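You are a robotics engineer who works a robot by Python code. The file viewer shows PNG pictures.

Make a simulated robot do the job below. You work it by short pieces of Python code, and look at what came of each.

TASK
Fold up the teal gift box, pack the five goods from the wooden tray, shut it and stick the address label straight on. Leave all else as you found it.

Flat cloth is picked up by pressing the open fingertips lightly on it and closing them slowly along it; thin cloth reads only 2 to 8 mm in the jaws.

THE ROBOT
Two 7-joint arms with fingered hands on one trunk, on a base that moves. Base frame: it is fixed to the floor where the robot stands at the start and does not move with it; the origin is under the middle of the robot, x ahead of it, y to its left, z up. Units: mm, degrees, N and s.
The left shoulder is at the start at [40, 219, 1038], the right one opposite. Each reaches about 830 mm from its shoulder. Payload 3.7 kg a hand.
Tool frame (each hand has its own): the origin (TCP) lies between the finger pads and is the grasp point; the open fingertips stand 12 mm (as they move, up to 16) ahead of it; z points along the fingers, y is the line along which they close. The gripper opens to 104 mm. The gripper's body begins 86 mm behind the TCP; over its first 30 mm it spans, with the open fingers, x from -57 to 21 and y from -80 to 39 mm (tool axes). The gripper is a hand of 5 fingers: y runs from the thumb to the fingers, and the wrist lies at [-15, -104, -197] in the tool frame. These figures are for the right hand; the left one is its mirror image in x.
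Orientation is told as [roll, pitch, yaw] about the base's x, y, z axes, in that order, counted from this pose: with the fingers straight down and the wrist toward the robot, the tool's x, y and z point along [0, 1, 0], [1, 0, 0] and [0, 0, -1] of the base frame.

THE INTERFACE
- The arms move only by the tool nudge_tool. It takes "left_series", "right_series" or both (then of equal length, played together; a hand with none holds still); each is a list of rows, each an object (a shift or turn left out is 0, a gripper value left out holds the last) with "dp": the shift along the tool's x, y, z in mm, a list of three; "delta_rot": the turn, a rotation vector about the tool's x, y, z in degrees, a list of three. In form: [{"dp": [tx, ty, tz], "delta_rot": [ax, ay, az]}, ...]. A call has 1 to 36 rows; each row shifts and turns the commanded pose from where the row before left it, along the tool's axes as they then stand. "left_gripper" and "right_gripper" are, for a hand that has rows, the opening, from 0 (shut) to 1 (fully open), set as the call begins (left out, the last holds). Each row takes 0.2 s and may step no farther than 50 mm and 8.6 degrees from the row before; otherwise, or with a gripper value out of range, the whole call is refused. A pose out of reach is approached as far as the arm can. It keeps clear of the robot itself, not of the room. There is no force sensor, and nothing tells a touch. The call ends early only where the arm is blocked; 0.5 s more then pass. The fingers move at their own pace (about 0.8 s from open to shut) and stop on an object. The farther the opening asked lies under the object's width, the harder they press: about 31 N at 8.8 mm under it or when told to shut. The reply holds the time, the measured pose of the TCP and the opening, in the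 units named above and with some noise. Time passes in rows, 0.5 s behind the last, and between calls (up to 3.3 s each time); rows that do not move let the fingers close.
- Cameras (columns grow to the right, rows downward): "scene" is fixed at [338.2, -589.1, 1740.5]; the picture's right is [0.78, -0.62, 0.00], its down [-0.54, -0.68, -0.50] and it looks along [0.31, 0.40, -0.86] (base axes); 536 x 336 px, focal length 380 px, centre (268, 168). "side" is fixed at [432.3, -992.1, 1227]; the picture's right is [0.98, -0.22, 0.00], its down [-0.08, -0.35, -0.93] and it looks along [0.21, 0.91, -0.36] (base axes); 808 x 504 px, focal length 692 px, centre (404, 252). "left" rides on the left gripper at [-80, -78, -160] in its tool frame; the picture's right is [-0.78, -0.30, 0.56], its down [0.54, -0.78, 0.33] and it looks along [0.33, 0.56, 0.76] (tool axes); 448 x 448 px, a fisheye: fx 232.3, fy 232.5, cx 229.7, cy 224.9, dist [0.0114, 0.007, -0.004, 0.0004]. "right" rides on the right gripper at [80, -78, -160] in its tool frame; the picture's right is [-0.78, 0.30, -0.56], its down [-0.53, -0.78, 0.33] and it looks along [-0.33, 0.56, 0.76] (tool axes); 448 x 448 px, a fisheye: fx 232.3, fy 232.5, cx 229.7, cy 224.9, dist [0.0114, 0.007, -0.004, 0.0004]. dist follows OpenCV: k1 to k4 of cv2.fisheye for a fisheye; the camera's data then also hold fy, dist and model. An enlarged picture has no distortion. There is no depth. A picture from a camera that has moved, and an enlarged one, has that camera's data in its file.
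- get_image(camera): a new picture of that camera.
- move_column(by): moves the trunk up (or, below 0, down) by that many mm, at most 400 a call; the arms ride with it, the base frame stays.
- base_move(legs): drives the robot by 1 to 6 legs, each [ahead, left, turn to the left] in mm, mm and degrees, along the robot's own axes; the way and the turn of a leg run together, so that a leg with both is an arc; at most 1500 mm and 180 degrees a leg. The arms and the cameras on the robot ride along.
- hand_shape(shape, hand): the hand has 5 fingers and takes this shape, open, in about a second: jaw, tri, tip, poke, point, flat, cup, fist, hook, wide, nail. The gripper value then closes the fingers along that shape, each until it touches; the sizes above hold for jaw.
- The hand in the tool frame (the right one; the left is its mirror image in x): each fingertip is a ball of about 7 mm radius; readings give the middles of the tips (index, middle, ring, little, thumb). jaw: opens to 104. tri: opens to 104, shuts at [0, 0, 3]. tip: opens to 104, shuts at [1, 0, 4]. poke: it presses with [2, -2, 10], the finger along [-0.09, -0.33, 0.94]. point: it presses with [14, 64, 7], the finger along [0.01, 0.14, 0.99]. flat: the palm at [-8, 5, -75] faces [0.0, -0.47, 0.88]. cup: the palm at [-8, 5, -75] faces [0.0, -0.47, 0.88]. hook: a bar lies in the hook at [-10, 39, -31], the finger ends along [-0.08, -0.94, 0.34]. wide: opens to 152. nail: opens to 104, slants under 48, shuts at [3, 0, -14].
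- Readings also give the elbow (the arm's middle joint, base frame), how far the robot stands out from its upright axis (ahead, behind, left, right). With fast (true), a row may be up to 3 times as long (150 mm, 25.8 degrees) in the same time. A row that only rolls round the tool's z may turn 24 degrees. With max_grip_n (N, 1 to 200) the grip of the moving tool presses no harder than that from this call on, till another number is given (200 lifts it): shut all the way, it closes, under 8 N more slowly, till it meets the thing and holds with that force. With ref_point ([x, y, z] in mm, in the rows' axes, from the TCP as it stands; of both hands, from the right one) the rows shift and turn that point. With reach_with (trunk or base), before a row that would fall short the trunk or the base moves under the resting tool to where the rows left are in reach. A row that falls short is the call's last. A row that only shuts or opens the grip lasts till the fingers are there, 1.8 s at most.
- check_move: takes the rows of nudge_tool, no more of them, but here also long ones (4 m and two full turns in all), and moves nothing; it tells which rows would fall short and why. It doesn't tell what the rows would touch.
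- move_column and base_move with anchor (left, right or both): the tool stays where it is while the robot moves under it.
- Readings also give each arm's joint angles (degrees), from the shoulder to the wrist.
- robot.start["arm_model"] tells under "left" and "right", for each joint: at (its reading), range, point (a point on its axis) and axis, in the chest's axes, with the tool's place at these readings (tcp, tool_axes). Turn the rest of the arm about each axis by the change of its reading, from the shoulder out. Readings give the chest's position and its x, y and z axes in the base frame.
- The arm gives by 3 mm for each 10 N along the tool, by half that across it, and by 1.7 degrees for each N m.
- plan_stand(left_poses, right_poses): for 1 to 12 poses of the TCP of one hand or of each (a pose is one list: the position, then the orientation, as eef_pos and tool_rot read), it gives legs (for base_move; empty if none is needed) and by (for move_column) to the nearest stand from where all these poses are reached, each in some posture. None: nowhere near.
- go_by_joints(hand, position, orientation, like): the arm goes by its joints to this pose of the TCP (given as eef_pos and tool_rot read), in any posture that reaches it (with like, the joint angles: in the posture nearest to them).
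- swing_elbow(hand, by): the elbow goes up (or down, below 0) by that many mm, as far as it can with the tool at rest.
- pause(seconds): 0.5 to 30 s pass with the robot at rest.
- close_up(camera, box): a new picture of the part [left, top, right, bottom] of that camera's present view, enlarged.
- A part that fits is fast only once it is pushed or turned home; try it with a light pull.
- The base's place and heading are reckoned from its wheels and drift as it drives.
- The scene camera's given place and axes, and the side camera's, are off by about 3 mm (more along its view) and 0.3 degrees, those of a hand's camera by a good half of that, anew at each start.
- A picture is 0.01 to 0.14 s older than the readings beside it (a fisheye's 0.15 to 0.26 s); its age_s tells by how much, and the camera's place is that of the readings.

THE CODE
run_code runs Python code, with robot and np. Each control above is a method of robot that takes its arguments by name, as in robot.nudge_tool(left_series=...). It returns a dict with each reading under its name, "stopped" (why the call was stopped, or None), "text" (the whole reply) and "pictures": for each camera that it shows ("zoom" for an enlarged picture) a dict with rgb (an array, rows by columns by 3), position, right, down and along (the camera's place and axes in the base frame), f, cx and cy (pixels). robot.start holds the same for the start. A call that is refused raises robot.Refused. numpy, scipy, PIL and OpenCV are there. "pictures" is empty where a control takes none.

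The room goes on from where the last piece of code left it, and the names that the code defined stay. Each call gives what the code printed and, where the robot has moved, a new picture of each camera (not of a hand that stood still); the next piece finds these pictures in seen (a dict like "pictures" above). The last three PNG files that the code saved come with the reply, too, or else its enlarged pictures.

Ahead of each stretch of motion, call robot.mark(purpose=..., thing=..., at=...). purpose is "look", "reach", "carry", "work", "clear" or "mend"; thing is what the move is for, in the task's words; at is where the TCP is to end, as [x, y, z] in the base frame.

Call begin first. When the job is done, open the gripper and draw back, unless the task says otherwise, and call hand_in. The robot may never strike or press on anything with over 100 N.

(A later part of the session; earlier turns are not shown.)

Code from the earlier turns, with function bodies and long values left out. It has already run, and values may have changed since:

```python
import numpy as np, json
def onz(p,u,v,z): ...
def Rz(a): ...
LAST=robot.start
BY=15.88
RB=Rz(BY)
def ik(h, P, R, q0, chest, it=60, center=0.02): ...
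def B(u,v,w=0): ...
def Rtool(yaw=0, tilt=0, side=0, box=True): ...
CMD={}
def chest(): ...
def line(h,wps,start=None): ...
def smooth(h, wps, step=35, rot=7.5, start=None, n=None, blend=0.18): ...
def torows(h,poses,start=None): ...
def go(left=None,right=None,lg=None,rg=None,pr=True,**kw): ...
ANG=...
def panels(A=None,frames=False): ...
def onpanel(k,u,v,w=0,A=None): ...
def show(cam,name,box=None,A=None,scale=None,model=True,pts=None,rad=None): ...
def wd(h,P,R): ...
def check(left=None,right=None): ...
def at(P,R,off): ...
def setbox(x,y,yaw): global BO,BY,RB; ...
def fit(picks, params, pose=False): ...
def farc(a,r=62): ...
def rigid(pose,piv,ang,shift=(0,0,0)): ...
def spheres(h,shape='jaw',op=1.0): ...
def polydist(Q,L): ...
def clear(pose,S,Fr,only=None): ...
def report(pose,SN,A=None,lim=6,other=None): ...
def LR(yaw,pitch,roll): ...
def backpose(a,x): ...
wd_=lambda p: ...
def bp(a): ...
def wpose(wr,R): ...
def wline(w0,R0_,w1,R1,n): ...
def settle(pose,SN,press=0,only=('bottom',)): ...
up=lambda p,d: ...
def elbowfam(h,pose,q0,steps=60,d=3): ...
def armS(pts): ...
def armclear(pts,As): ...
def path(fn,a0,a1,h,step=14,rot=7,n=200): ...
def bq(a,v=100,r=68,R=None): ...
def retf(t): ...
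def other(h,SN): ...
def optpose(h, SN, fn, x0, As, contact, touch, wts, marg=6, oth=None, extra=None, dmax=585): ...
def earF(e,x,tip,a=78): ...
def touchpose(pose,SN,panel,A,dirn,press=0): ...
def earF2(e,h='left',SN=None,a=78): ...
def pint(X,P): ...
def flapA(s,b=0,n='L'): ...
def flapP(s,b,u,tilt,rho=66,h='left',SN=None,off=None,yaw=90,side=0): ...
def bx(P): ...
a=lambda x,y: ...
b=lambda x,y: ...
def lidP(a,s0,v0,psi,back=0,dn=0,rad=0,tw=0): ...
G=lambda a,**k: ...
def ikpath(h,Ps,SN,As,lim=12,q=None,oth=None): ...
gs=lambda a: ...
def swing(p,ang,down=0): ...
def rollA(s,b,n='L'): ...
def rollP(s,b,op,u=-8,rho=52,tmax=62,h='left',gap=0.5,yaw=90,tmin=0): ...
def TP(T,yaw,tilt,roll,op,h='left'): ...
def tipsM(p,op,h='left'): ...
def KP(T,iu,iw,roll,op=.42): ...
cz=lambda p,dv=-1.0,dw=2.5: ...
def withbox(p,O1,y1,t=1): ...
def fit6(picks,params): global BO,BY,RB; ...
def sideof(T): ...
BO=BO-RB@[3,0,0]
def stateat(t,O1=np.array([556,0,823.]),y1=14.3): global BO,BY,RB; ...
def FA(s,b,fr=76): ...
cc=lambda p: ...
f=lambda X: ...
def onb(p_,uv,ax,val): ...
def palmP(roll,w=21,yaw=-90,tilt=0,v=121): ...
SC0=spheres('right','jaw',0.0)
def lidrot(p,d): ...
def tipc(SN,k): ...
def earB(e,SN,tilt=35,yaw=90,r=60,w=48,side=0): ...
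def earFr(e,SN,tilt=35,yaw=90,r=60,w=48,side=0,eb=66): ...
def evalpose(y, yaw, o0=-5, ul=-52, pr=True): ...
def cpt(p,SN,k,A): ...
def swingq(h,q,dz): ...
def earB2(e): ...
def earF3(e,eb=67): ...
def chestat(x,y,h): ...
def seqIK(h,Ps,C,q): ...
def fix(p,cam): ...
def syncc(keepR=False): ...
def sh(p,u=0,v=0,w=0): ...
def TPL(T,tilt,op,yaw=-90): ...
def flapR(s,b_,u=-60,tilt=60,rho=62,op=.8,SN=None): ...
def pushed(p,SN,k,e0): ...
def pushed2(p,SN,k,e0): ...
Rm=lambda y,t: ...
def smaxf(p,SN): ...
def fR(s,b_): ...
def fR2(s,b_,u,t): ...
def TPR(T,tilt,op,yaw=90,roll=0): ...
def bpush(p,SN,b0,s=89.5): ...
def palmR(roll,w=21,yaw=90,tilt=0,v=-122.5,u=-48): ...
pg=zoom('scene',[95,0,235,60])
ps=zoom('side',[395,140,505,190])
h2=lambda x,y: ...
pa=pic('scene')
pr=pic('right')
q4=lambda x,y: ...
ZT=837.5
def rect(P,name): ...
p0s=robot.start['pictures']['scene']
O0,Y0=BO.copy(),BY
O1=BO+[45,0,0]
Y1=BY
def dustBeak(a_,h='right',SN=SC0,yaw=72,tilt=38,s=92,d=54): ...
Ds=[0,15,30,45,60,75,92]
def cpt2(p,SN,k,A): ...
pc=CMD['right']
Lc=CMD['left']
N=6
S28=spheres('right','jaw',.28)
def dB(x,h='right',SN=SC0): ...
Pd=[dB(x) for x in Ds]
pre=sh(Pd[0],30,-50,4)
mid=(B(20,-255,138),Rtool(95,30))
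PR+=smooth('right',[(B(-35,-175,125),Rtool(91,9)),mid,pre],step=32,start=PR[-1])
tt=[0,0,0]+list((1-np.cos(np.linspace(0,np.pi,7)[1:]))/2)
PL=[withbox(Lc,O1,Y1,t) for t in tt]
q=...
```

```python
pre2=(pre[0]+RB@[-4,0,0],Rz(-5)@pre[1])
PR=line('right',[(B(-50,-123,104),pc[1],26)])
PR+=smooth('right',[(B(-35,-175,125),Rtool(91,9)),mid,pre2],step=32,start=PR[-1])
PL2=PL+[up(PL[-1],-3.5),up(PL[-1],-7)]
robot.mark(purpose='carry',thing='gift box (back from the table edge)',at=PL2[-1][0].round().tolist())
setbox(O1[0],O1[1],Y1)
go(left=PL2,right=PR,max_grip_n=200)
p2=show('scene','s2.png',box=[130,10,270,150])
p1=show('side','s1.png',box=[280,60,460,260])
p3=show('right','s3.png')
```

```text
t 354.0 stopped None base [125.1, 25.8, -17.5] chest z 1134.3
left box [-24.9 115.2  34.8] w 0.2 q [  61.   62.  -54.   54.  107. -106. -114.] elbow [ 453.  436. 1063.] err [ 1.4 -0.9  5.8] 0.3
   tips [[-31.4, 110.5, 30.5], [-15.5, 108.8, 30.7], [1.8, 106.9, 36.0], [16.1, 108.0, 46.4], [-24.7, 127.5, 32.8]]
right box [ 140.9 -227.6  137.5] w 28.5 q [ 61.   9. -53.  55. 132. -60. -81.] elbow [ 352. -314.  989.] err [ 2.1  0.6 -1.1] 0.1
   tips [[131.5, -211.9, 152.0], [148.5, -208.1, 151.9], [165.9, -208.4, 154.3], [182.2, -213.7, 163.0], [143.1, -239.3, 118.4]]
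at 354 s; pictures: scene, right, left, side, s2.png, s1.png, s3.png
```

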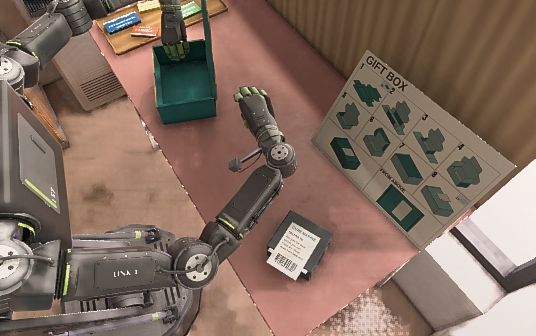

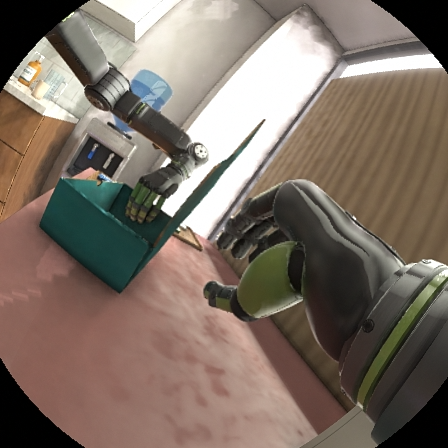

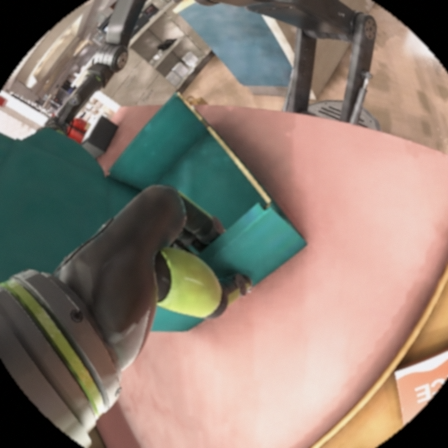

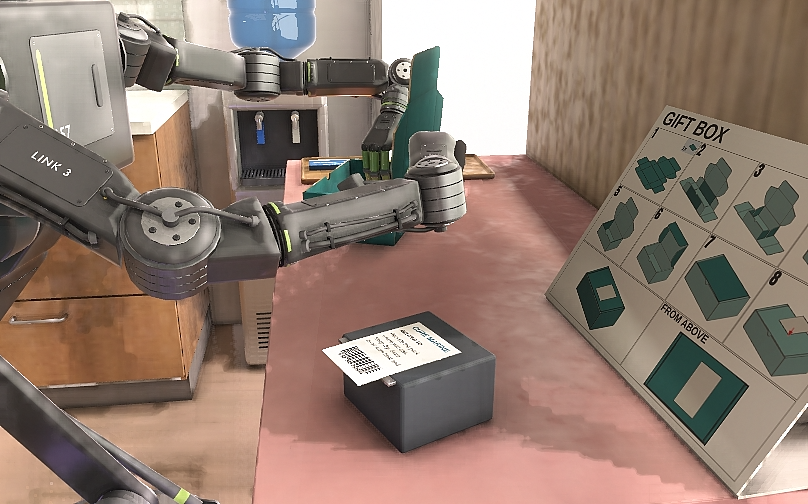

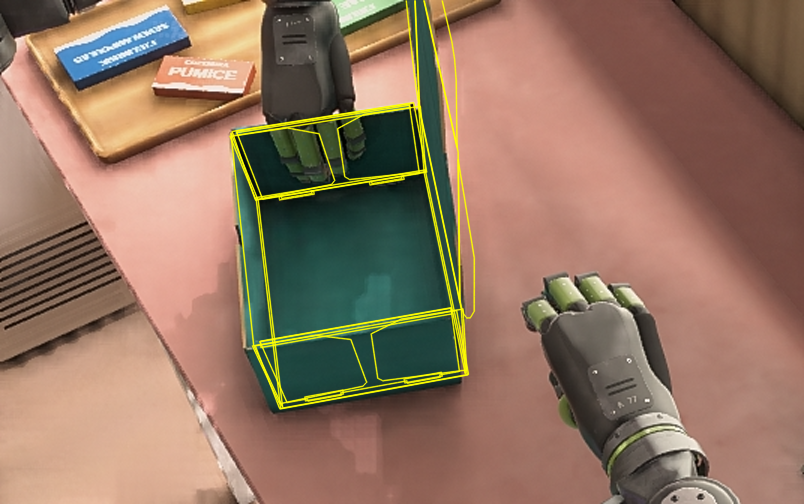

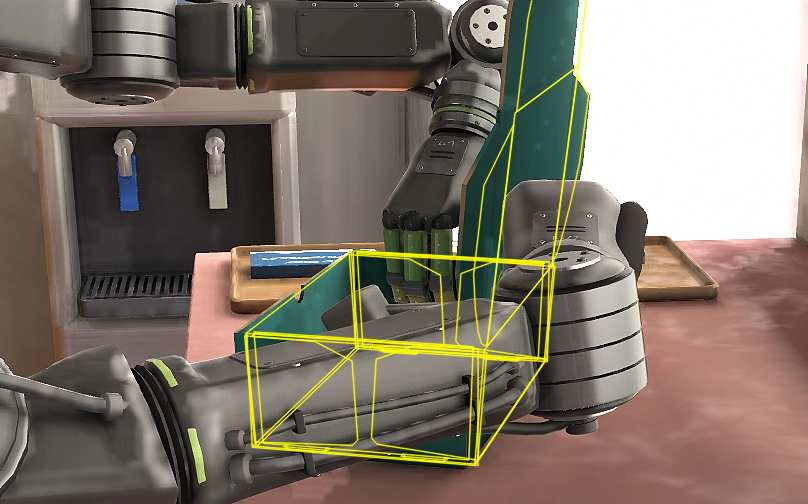

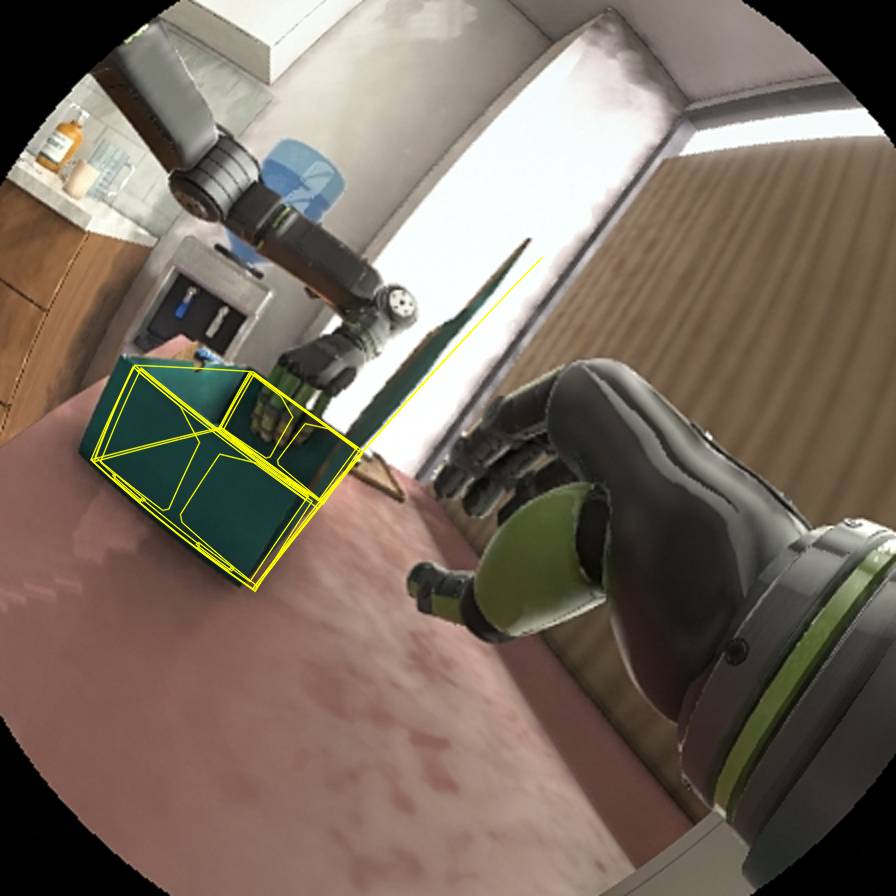

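```python
fit([(p2,a(462,382),'sideR',(80,-125,-3)),(p2,a(271,414),'sideR',(-80,-125,-3)),(p2,a(232,129),'sideL',(-80,206.5,-3)),(p2,a(410,103),'sideL',(80,206.5,-3)),(p2,a(247,347),'front',(-160,-123,-1.5)),
     (p3,b(241,586),'sideR',(80,-125,-3)),(p3,b(80,451),'sideR',(-80,-125,-3)),(p3,b(122,356),'front',(-160,-123,-1.5)),(p1,(462,177),'dustR',(282,-186,-1.5)),(p1,(590,95),'dustL',(282,186,-1.5))],['front','lid'],pose=True)
rect([onz(p2,*a(*uv),ZT) for uv in((150,86),(247,93),(254,62),(166,55))],'orange')
Pd=[dB(x) for x in Ds]
PR=smooth('right',[sh(Pd[0],16,-14,0)]+Pd,step=15)
PRb=smooth('right',[sh(Pd[-1],-2,-45,2),(B(10,-225,165),Rtool(82,30)),(B(-40,-225,150),Rtool(90,10))],step=30,start=PR[-1])
q=ikpath('right',PR[:4],SC0,{},8)
q=ikpath('right',PRb,SC0,{'dustR':46},14,q)
check(right=PR+PRb)
```

```text
{'front': 88.5, 'lid': -1.0} [644.5 233.5 823. ] -27.15 res [2.2 1.4 1.3 2.3 3.2 1.8 2.3 3.8 5.2 2.1]
orange [[622.7, 558.9], [691.2, 491.6], [718.9, 526.1], [656.3, 589.2]] sides [96.0, 44.2, 88.8, 45.2] dirs [-44.5, 51.2, 134.8, -138.0]
0 [ 142. -210.  137.] 560 [ 54   1 -33  55 109 -69 -76] 0 [ 352 -269  962]  ('table', 108)
1 [ 133. -199.  135.] 562 [ 54  -1 -33  54 108 -70 -76] 0 [ 354 -260  962]  ('table', 108)
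2 [ 123. -188.  135.] 560 [ 54  -2 -34  55 108 -69 -76] 0 [ 355 -254  961]  ('table', 107)
3 [ 113. -179.  135.] 555 [ 53  -2 -35  57 108 -67 -74] 0 [ 352 -251  956] i0/dustR:8 i1/dustR:1 i2/dustR:2 itip/dustR:4 ('table', 103)
0 [  43. -161.  163.] 396 [ 39   8 -53 107  33 -34   7] 0 [ 287 -283  897] i0/dustR:12 i1/dustR:-0 i2/dustR:1 itip/dustR:2 m0/dustR:9 m1/dustR:-8 m2/dustR:-8 mtip/dustR:-5 r1/dustR:11 r2/dustR:10 rtip/dustR:10 t2/dustR:-1 ttip/dustR:-10 ('table', 120)
1 [  38. -183.  164.] 380 [ 42  13 -54 111  35 -35  10] 0 [ 286 -312  910] i1/dustR:10 i2/dustR:5 itip/dustR:3 m1/dustR:5 m2/dustR:4 mtip/dustR:8 ttip/dustR:12 ('table', 131)
2 [  30. -201.  164.] 371 [ 48  17 -57 113  43 -40  11] 0 [ 298 -340  938]  ('table', 156)
3 [  21. -216.  165.] 365 [ 54  20 -59 114  51 -45  11] 0 [ 308 -358  965]  ('table', 180)
4 [   8. -226.  165.] 364 [ 59  21 -61 115  58 -50  10] 0 [ 320 -366  990]  ('table', 200)
5 [  -6. -230.  162.] 365 [ 65  20 -64 114  63 -55  11] 0 [ 334 -365 1013]  ('table', 200)
6 [ -22. -230.  157.] 370 [ 70  18 -68 113  67 -59  12] 0 [ 350 -357 1036]  ('table', 200)
7 [ -40. -225.  150.] 380 [ 75  14 -72 111  71 -62  13] 0 [ 367 -342 1060]  ('table', 165)
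check 19 rows: ok
at 354 s; pictures: scene, side
```

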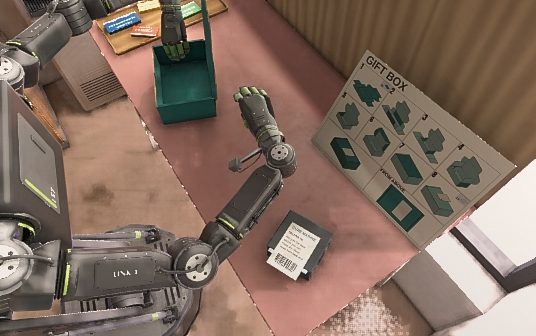

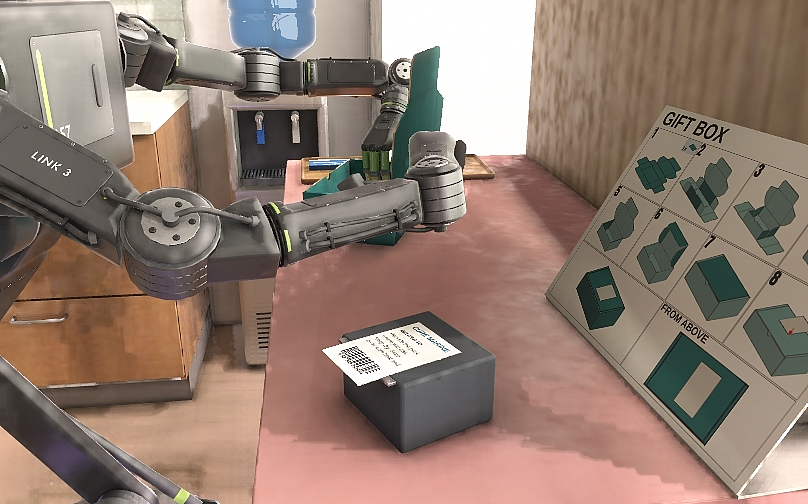

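```python
robot.mark(purpose='work',thing='gift box right dust flap',at=PR[-1][0].round().tolist())
go(right=PR,rg=0)
AE={'dustR':92}
p2=show('scene','s2.png',box=[130,10,270,150],A=AE)
p1=show('side','s1.png',box=[280,40,460,260],A=AE)
p3=show('left','s3.png',A=AE)
```

```text
t 356.8 stopped None base [125.1, 25.8, -17.5] chest z 1132.9
left box [-24.7 118.   34. ] w 0.0 q [  61.   62.  -54.   53.  107. -106. -114.] elbow [ 453.  436. 1063.] err [0.6 0.2 5. ] 0.4
   tips [[-30.9, 114.9, 30.2], [-13.2, 111.3, 30.9], [1.3, 109.8, 35.2], [16.7, 108.8, 46.6], [-21.6, 131.8, 31.0]]
right box [  42.4 -133.6  161.5] w 0.0 q [  96.    9. -116.  102.  147.   37.  -49.] elbow [ 389. -318. 1158.] err [-0.2 -3.   0.1] 0.4
   tips [[37.3, -130.1, 160.0], [54.7, -132.4, 162.7], [70.3, -139.8, 163.9], [81.6, -152.2, 174.1], [45.1, -130.7, 166.7]]
at 357 s; pictures: scene, right, side, s2.png, s1.png, s3.png
```

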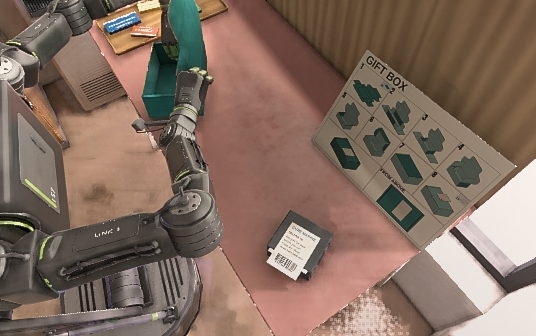

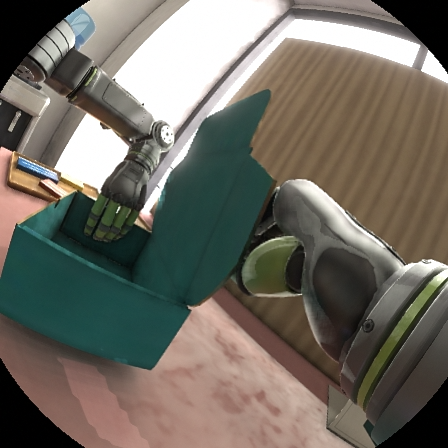

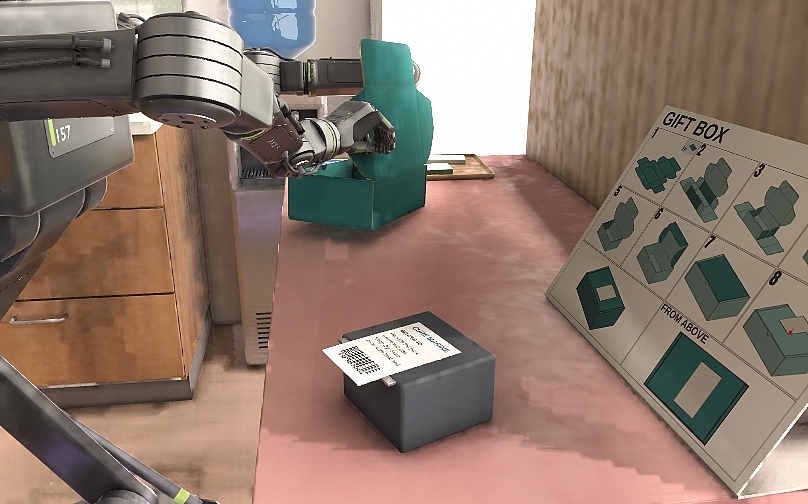

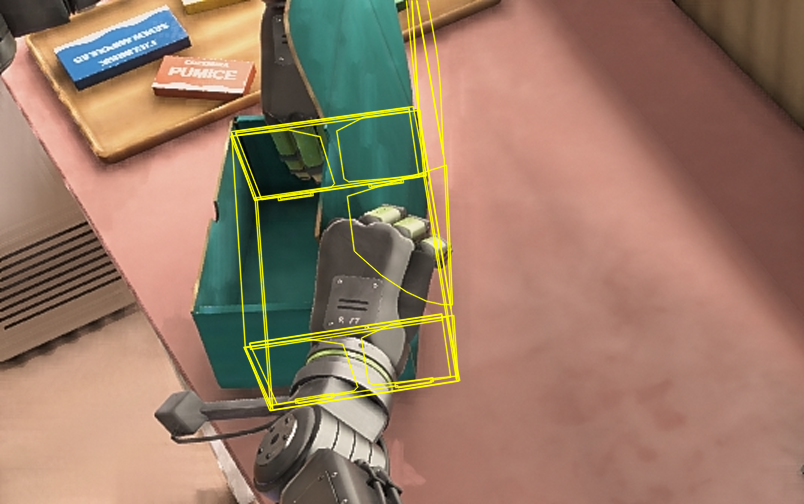

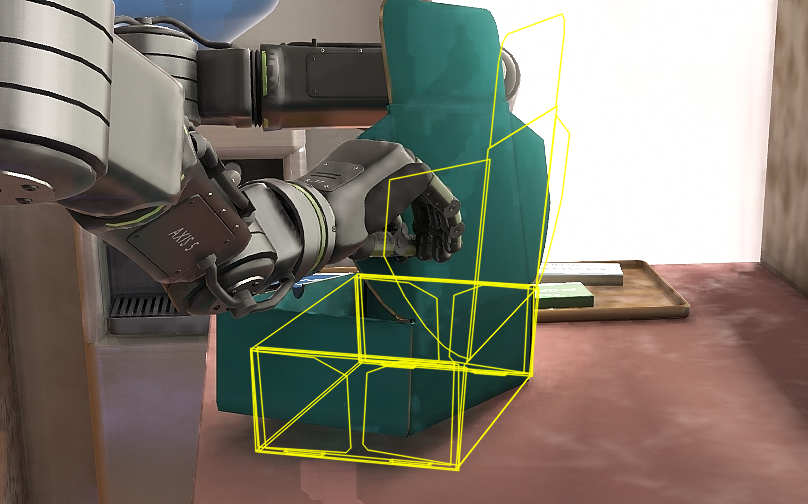

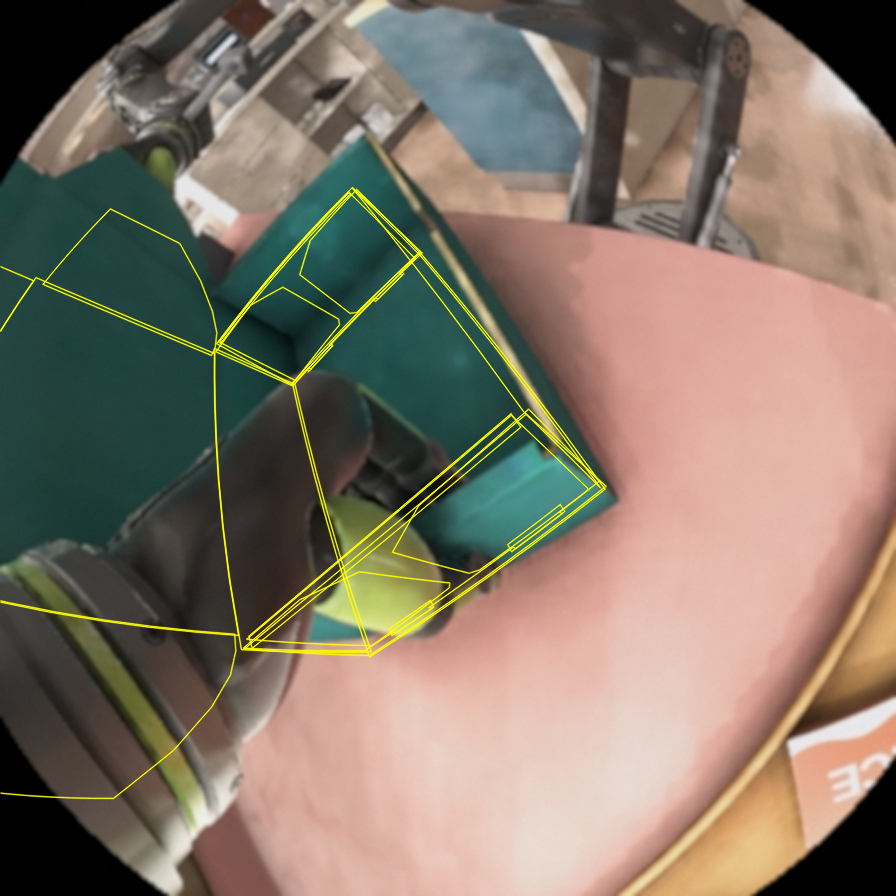

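```python
pc=CMD['right']
PR=smooth('right',[sh(pc,3,-15,-6),sh(pc,14,-34,-14),sh(pc,35,-52,-18)],step=12)
PR+=smooth('right',[sh(pc,52,-85,-10),sh(pc,55,-125,10)],step=25,start=PR[-1])
robot.mark(purpose='mend',thing='gift box (let it down again)',at=PR[-1][0].round().tolist())
go(right=PR)
p2=show('scene','s2.png',box=[130,10,270,150])
p1=show('side','s1.png',box=[280,40,460,260])
p3=show('right','s3.png')
```

```text
t 359.2 stopped None base [125.2, 25.8, -17.5] chest z 1137.0
left box [-23.8 117.7  34.6] w 0.0 q [  61.   62.  -54.   53.  107. -106. -114.] elbow [ 457.  436. 1064.] err [ 1.5 -0.1  5.6] 0.4
   tips [[-30.6, 113.7, 30.9], [-13.2, 111.2, 31.5], [2.2, 109.5, 35.7], [18.8, 109.0, 46.6], [-22.2, 130.9, 31.8]]
right box [  99.  -255.2  169.7] w 0.0 q [  93.   33. -112.  109.  125.   22.  -38.] elbow [ 310. -425. 1140.] err [ 1.4  0.5 -1.7] 0.2
   tips [[92.5, -252.1, 169.3], [110.3, -251.9, 170.4], [126.9, -261.2, 172.1], [138.3, -273.4, 182.4], [100.3, -250.6, 178.8]]
at 359 s; pictures: scene, right, side, s2.png, s1.png, s3.png
```

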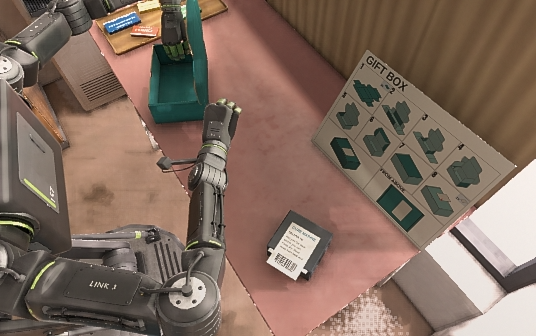

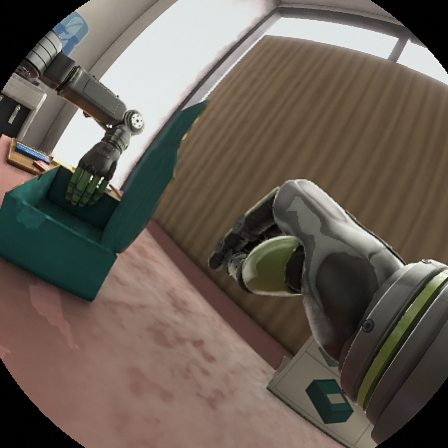

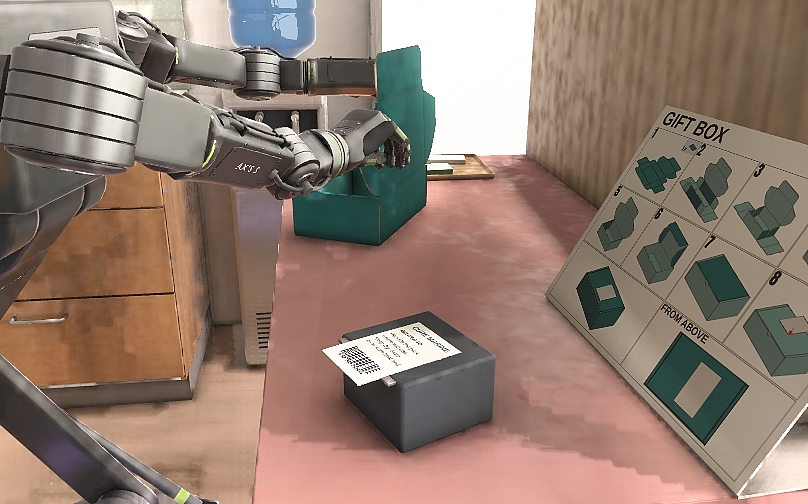

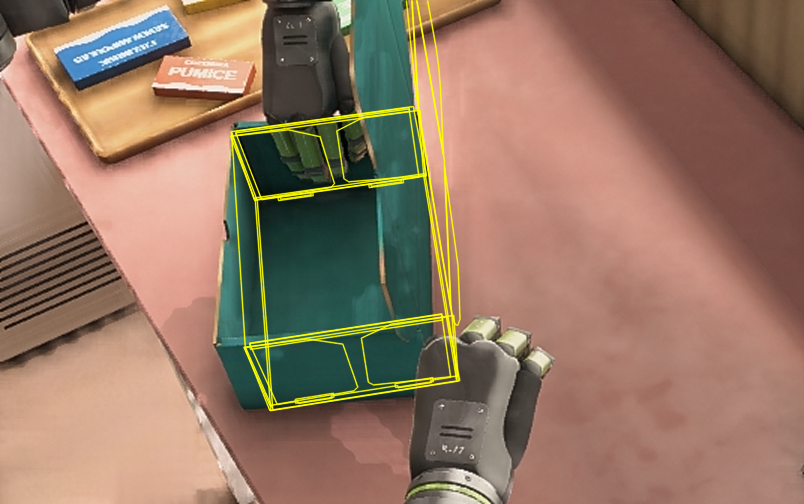

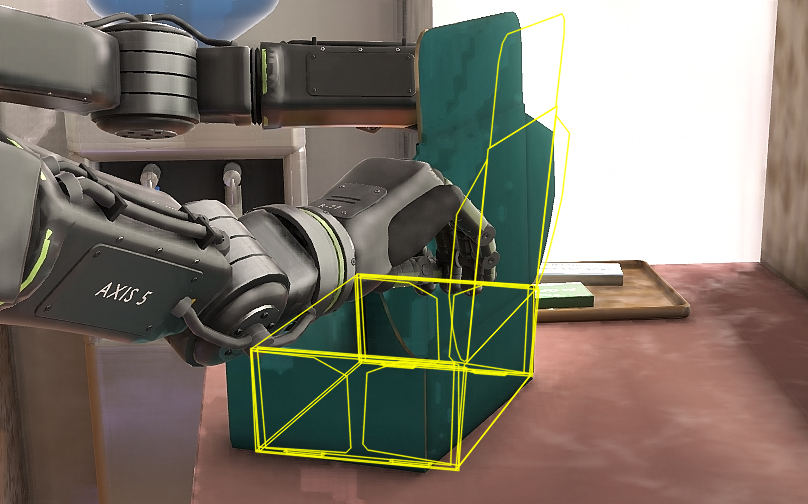

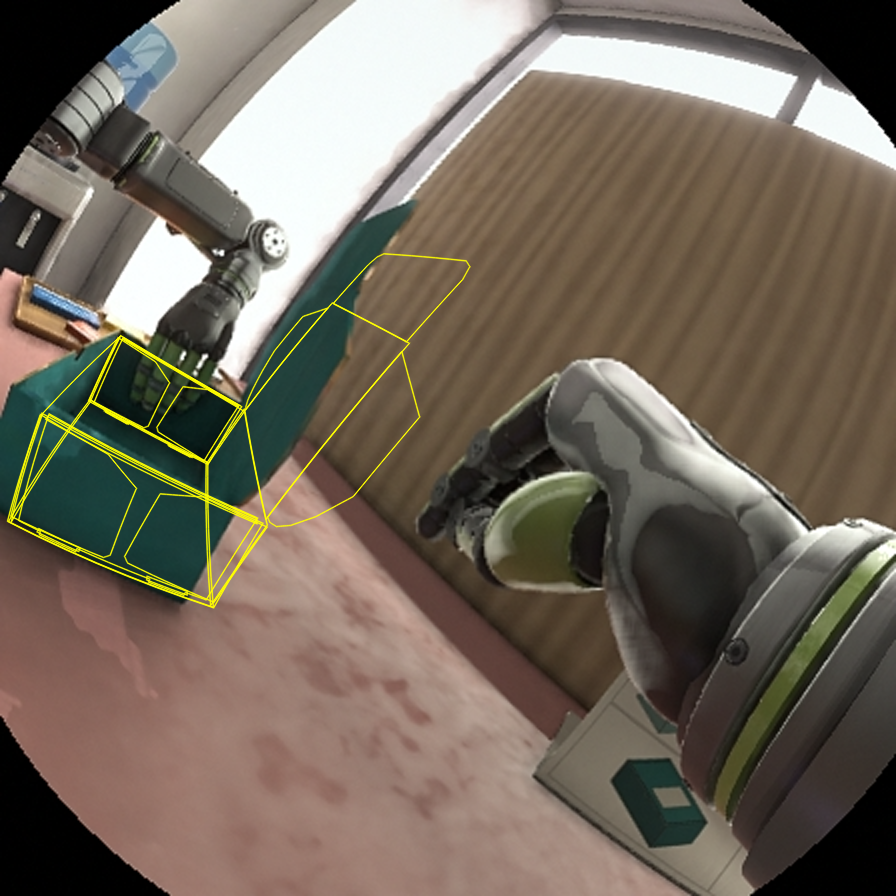

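```python
ANG.update(lid=5,dustR=8)
fit([(p2,a(241,409),'sideR',(-80,-125,-3)),(p2,a(232,123),'sideL',(-80,206.5,-3)),(p2,a(215,344),'front',(-160,-123,-1.5)),
     (p1,(427,470),'sideR',(80,-125,-3)),(p1,(232,446),'sideR',(-80,-125,-3)),(p1,(427,365),'sideR',(80,-206.5,-3)),(p1,(553,130),'dustL',(282,186,-1.5)),(p1,(524,112),'lid',(310,114,-1.5)),
     (p3,b(181,601),'sideR',(80,-125,-3)),(p3,b(11,388),'front',(-160,-123,-1.5)),(p3,b(347,357),'dustR',(282,-186,-1.5)),(p2,a(378,200),'dustR',(282,-186,-1.5))],['front','lid','dustR'],pose=True)
p2=show('scene','s2.png',box=[130,0,270,140])
p1=show('side','s1.png',box=[280,40,460,260])
p3=show('right','s3.png',box=[0,80,230,310])
```

```text
{'front': 85.6, 'lid': -3.1, 'dustR': 33.7} [631.7 252.6 823. ] -27.09 res [ 3.9 21.3  3.   7.7  2.4  7.2  2.4 15.6  9.2  2.1  9.6 32.6]
at 359 s; pictures: s2.png, s1.png, s3.png
```

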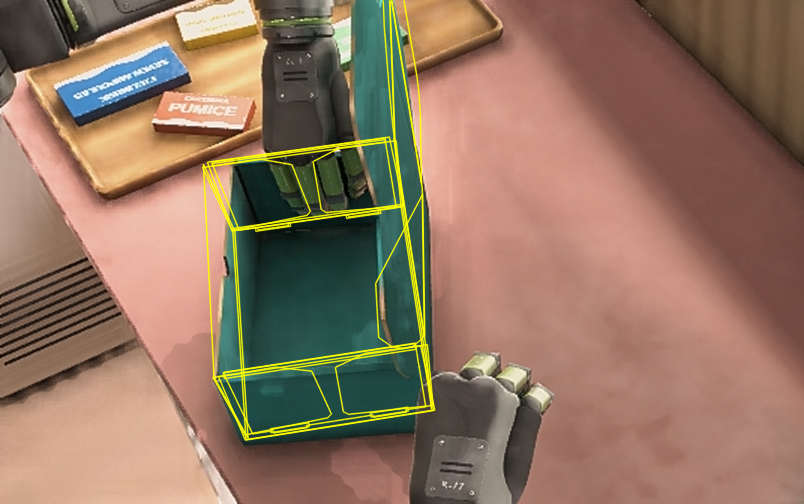

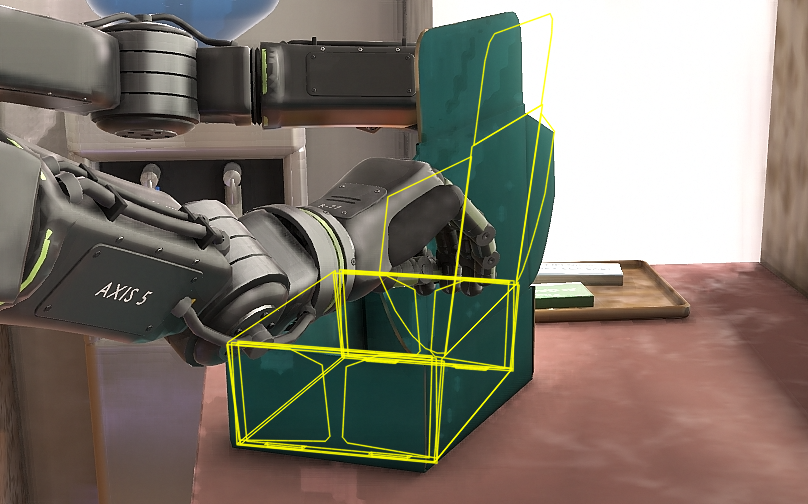

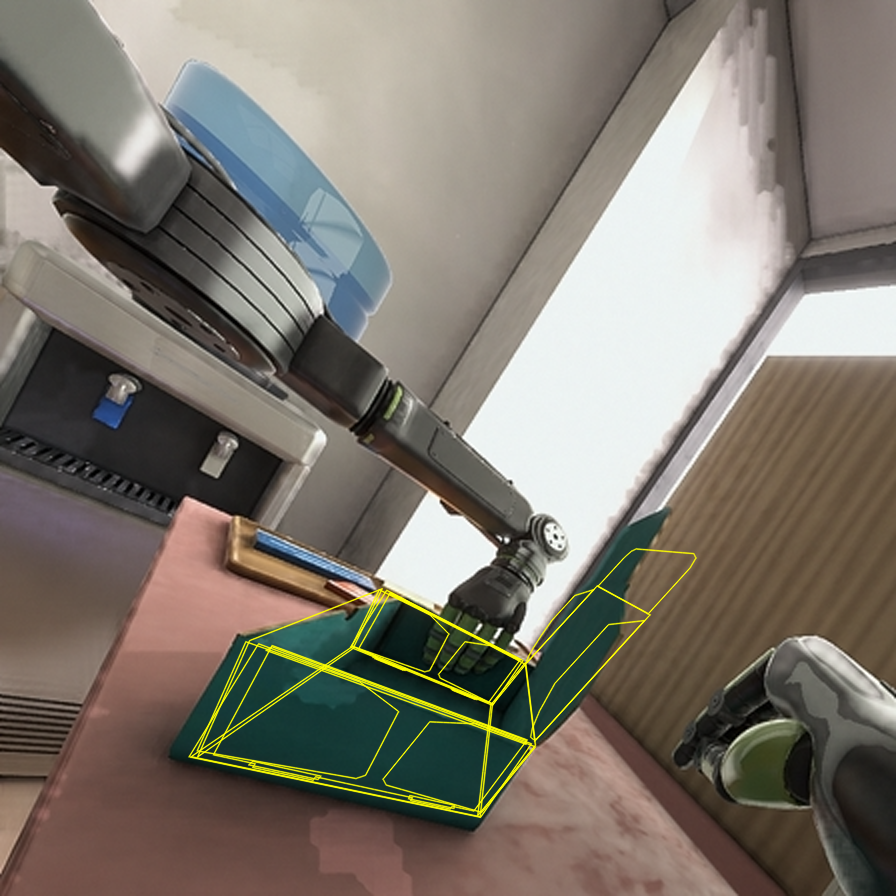

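```python
fit([(p2,a(241,444),'sideR',(-80,-125,-3)),(p2,a(232,160),'sideL',(-80,206.5,-3)),(p2,a(215,377),'front',(-160,-123,-1.5)),
     (p1,(427,470),'sideR',(80,-125,-3)),(p1,(232,446),'sideR',(-80,-125,-3)),(p1,(427,365),'sideR',(80,-206.5,-3)),(p1,(533,378),'sideL',(80,125,-3)),
     (p3,b(474,830),'sideR',(80,-125,-3)),(p3,b(170,757),'sideR',(-80,-125,-3))],['front'],pose=True)
ANG.update(lid=5,dustR=0)
fit([(p1,(553,130),'dustL',(282,186,-1.5)),(p1,(524,112),'lid',(310,114,-1.5))],['lid'])
p2=show('scene','s2.png',box=[130,0,270,140])
p1=show('side','s1.png',box=[280,40,460,260])
p3=show('right','s3.png',box=[0,80,230,310])
```

```text
{'front': 89.0} [635.8 240.4 823. ] -32.5 res [0.9 1.9 0.6 1.3 0.3 1.9 1.5 1.1 2.4]
{'lid': 8.9} [635.8 240.4 823. ] -32.5 res [2.6 1.2]
at 359 s; pictures: s2.png, s1.png, s3.png
```

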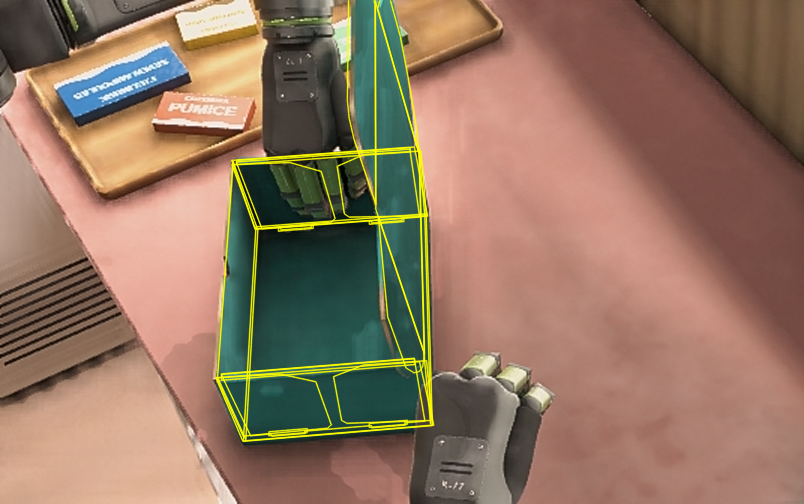

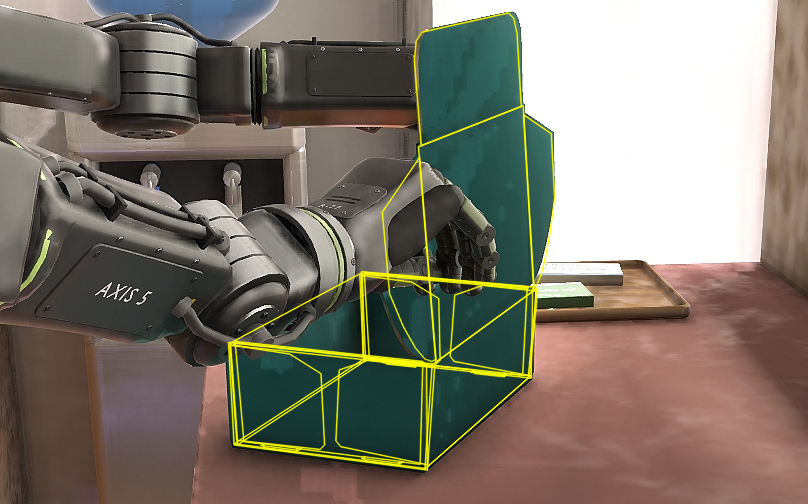

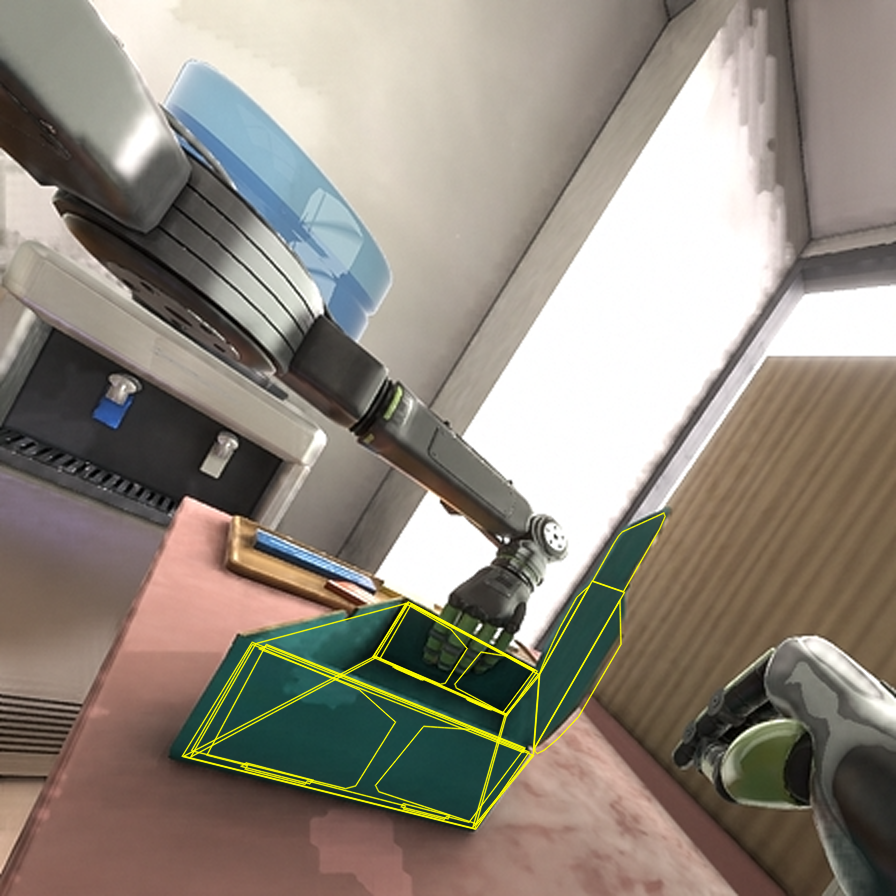

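```python
def notchP(back=0,dn=0,s=126,v=-58,psi=38,lid=None):
    M=panels({} if lid is None else {'lid':lid},True)['lid'][0]
    z=np.array([-np.sin(np.radians(psi)),np.cos(np.radians(psi)),0]);y=np.array([0,0,-1.]);x=np.cross(y,z)
    R=M[:3,:3]@np.c_[x,y,z];P=(M@[160+s,v,-1.5+dn,1])[:3]
    return (P-R[:,2]*back,R)
S5=spheres('right','jaw',.5)
for bk in(0,40,80,130):
    p=notchP(bk);print(bk,bx(p[0]),wd('right',*p),report(p,SC0 if bk==0 else S5,{},12))
park=notchP(135)
Lc=CMD['left'];print(bx(Lc[0]),(RB.T@Lc[1]).round(2))
PL=line('left',[(Lc[0]+[0,0,12],None,12),(Lc[0]+[0,0,92]+RB@[-4,4,0],None,28)])
PR=smooth('right',[park],step=22,rot=7)
q=ikpath('right',PR,S5,{},20)
q=ikpath('left',PL,spheres('left','jaw',.3),{},7)
check(left=PL,right=PR)
C=chestat(214,500,-32)
print(seqIK('right',[park,notchP(0)],C,np.array(LAST['right_joint angles'],float))[1])
GOODS={'green':((825,544.5),-4.5,130,59),'blue':((630.7,632.7),-5,119.6,55.5),'white':((898.5,633),-11.8,109,55.6),'orange':((672,541),-44.5,92,45),'yellow':((750,655),-15,80,45.6)}
for n,(c,d,l,w_) in GOODS.items():
    R=Rtool(d-90,0,box=False);P=np.array([*c,836.])-Rz(d)@[12,0,0]
    print(n,seqIK('left',[(P,R)],C,np.array(LAST['left_joint angles'],float)))
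print(seqIK('left',[(B(-8,v,w),Rtool(-90,0)) for v,w in((45,14),(-40,14),(45,120))],C,np.array(LAST['left_joint angles'],float)))
```

```text
0 [ 76. -58. 205.] 470.0 i1/lid:11 i2/lid:2 itip/lid:-2 l1/lid:8 l2/lid:3 ltip/lid:1 m2/lid:5 mtip/lid:-2 r2/lid:5 rtip/lid:-1 t1/lid:11 t2/lid:4 ttip/lid:-2 palm/tuck:3 t0/tuck:10 l0/dustR:10 l1/dustR:8 l2/dustR:8 palm/dustR:4
40 [ 74. -90. 229.] 441.0 
80 [  72. -121.  254.] 413.0 
130 [  70. -160.  285.] 382.0 
[-25. 114.  29.] [[ 1.   -0.03  0.  ]
 [-0.03 -1.    0.  ]
 [ 0.    0.   -1.  ]]
0 [ 127. -240.  181.] 376 [  96   31 -114  112  138   27  -41] 0 [ 319 -419 1160]  ('table', 200)
1 [ 122. -233.  191.] 367 [ 101   28 -118  114  147   34  -39] 0 [ 328 -407 1183]  ('table', 200)
2 [ 116. -226.  200.] 359 [ 105   25 -120  116  155   39  -36] 0 [ 335 -392 1207]  ('table', 200)
3 [ 111. -219.  210.] 353 [ 110   22 -122  117  163   44  -32] 0 [ 341 -375 1230]  ('table', 200)
4 [ 106. -212.  220.] 349 [ 120   13 -130  118  164   49  -16] 15 [ 343 -332 1284]  ('table', 200)
5 [ 101. -205.  230.] 346 [ 130    4 -137  119  164   52    0] 39 [ 334 -278 1332]  ('table', 200)
6 [  95. -199.  239.] 346 [ 142   -7 -143  120  164   52   21] 58 [ 311 -204 1373]  ('table', 200)
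7 [  90. -192.  249.] 349 [ 156  -23 -147  119  164   48   50] 77 [ 265 -105 1393]  ('table', 200)
8 [  85. -185.  259.] 353 [ 164  -23 -147  118  164   42   65] 68 [ 230  -94 1409]  ('table', 200)
9 [  80. -178.  268.] 360 [ 170  -23 -147  117  164   35   78] 73 [ 201  -85 1418]  ('table', 200)
10 [  75. -171.  278.] 368 [ 170  -23 -147  115  164   27   89] 57 [ 201  -84 1418]  ('table', 200)
11 [  69. -164.  288.] 379 [ 170  -23 -147  112  164   19   99] 50 [ 201  -84 1418]  ('table', 200)
0 [-25. 114.  41.] 560 [  69   64  -70   55  115 -102 -115] 0 [ 454  444 1087] ttip/efL:5 t2/sideL:5 ttip/sideL:2 ('dustL', 82)
1 [-27. 115.  68.] 558 [  74   65  -73   56  117 -104 -113] 0 [ 453  448 1101] ttip/efL:6 t2/sideL:7 ttip/sideL:4 ('dustL', 93)
2 [-28. 116.  94.] 556 [  79   66  -77   56  118 -106 -111] 0 [ 453  450 1114]  ('tuck', 101)
3 [-29. 118. 121.] 556 [  85   66  -80   56  120 -108 -110] 0 [ 453  451 1127]  ('tuck', 105)
check 12 rows: right hand would fall short: row 6, 7, 8, 9, 10, 11, 12 (row 6: joint 3, 5 at its end (1 is at the shoulder); short by 9.0 mm and 5.0 degrees; another posture of the arm reaches the last pose; with reach_with the robot looks for a place from which the rows are in reach)
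left fingertips at the last pose, as now bent (base frame): [[667.0, 355.0, 940.0], [681.0, 345.0, 941.0], [694.0, 336.0, 945.0], [708.0, 329.0, 956.0], [682.0, 366.0, 941.0]]
right fingertips at the last pose, as now bent (base frame): [[608.0, 70.0, 1115.0], [609.0, 59.0, 1101.0], [601.0, 47.0, 1089.0], [593.0, 30.0, 1085.0], [613.0, 58.0, 1113.0]]
wd 418-431 e0 edge 291 lab 407 cam 498 q6 40
green (array([ 45.60481349,  63.64273139, -46.50858772,  83.6729032 ,
       101.56170418, -67.29508503, -55.77918128]), 'wd 481-481 e0 edge 143 lab 1141 cam 538 q6 67')
blue (array([ 39.43516069, 103.23760966, -70.40377119, 128.34560594,
       115.23863259, -33.3568996 , -59.01839997]), 'wd 303-303 e0 edge 289 lab 1265 cam 394 q6 33')
white (array([ 56.99230957,  58.27046978, -49.13935905,  50.07668559,
       106.52238176, -84.81740107, -86.06281185]), 'wd 570-570 e0 edge 154 lab 1111 cam 648 q6 85')
orange (array([ 44.6215521 ,  70.1716905 , -54.45949957, 106.25318966,
       110.15210459, -75.55073241, -76.36249681]), 'wd 398-398 e0 edge 162 lab 1167 cam 472 q6 76')
yellow (array([ 33.27504604,  87.80375628, -50.66165771,  96.93775101,
       124.06517356, -60.9752022 , -79.42846062]), 'wd 435-435 e0 edge 225 lab 1229 cam 528 q6 61')
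(array([ 73.72529916,  29.58704082, -64.69176478,  87.24809238,
        97.00136273, -76.37930954, -37.67996043]), 'wd 469-500 e0 edge 114 lab 885 cam 409 q6 76')
at 359 s; pictures: scene, side
```

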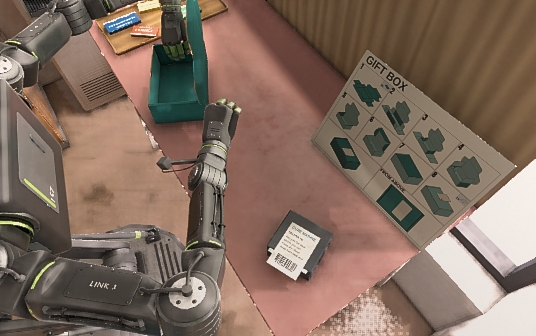

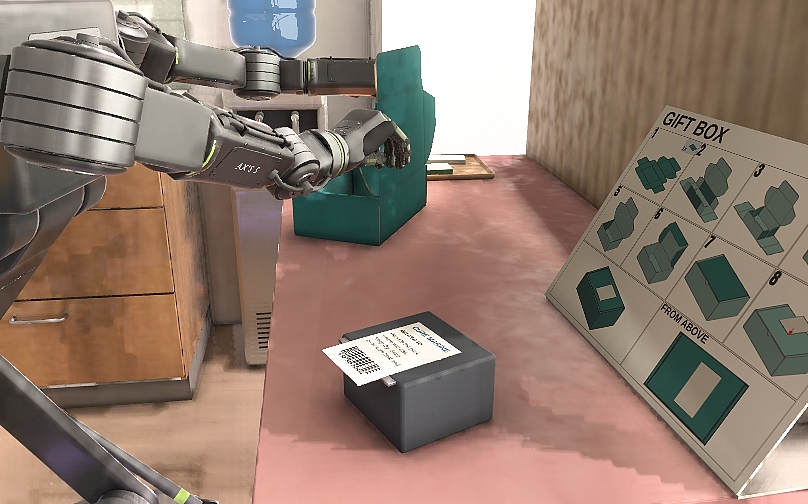

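```python
pc=CMD['right'];print(bx(pc[0]))
def tryp(wps,name):
    P=smooth('right',wps,step=25,rot=7.5);r=robot.check_move(right_series=torows('right',P));print(name,len(P),r['text'][:150].split('\n')[0]);return P
for ti,yw in((25,70),(10,60),(0,45),(20,45)):
    tryp([(B(105,-235,225),Rtool(yw,ti,15)),park],f'via {ti} {yw}')
q=swingq('right',LAST['right_joint angles'],-170);print(q.round())
q=ikpath('right',PR[::2],S5,{},20,q)
```

```text
[ 132. -247.  171.]
via 25 70 14 right hand would fall short: row 11, 12, 13, 14 (row 11: joint 3, 5 at its end (1 is at the shoulder); short by 4.0 mm and 4.0 degrees; another postur
via 10 60 15 right hand would fall short: row 13, 14, 15 (row 13: joint 3, 5 at its end (1 is at the shoulder); short by 11.0 mm and 8.0 degrees; another posture o
via 0 45 16 right hand would fall short: row 14, 15, 16 (row 14: joint 3, 5 at its end (1 is at the shoulder); short by 13.0 mm and 7.0 degrees; another posture o
via 20 45 13 right hand would fall short: row 6, 8, 10, 11, 12, 13 (row 6: joint 3, 5 at its end (1 is at the shoulder); short by 4.0 mm and 3.0 degrees; another p
[ 73.  36. -88. 109. 164.  11. -89.]
0 [ 127. -240.  181.] 376 [  95   32 -114  112  139   27  -42] 0 [ 318 -420 1157]  ('table', 200)
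1 [ 116. -226.  200.] 359 [ 105   25 -120  116  155   39  -36] 0 [ 335 -392 1206]  ('table', 200)
2 [ 106. -212.  220.] 349 [ 120   13 -130  118  164   49  -16] 15 [ 343 -332 1284]  ('table', 200)
3 [  95. -199.  239.] 346 [ 141   -7 -143  120  164   52   20] 58 [ 311 -206 1373]  ('table', 200)
4 [  85. -185.  259.] 353 [ 164  -23 -147  118  164   42   65] 68 [ 230  -94 1409]  ('table', 200)
5 [  75. -171.  278.] 368 [ 170  -23 -147  115  164   27   89] 57 [ 201  -84 1418]  ('table', 200)
at 359 s; pictures: scene, side
```

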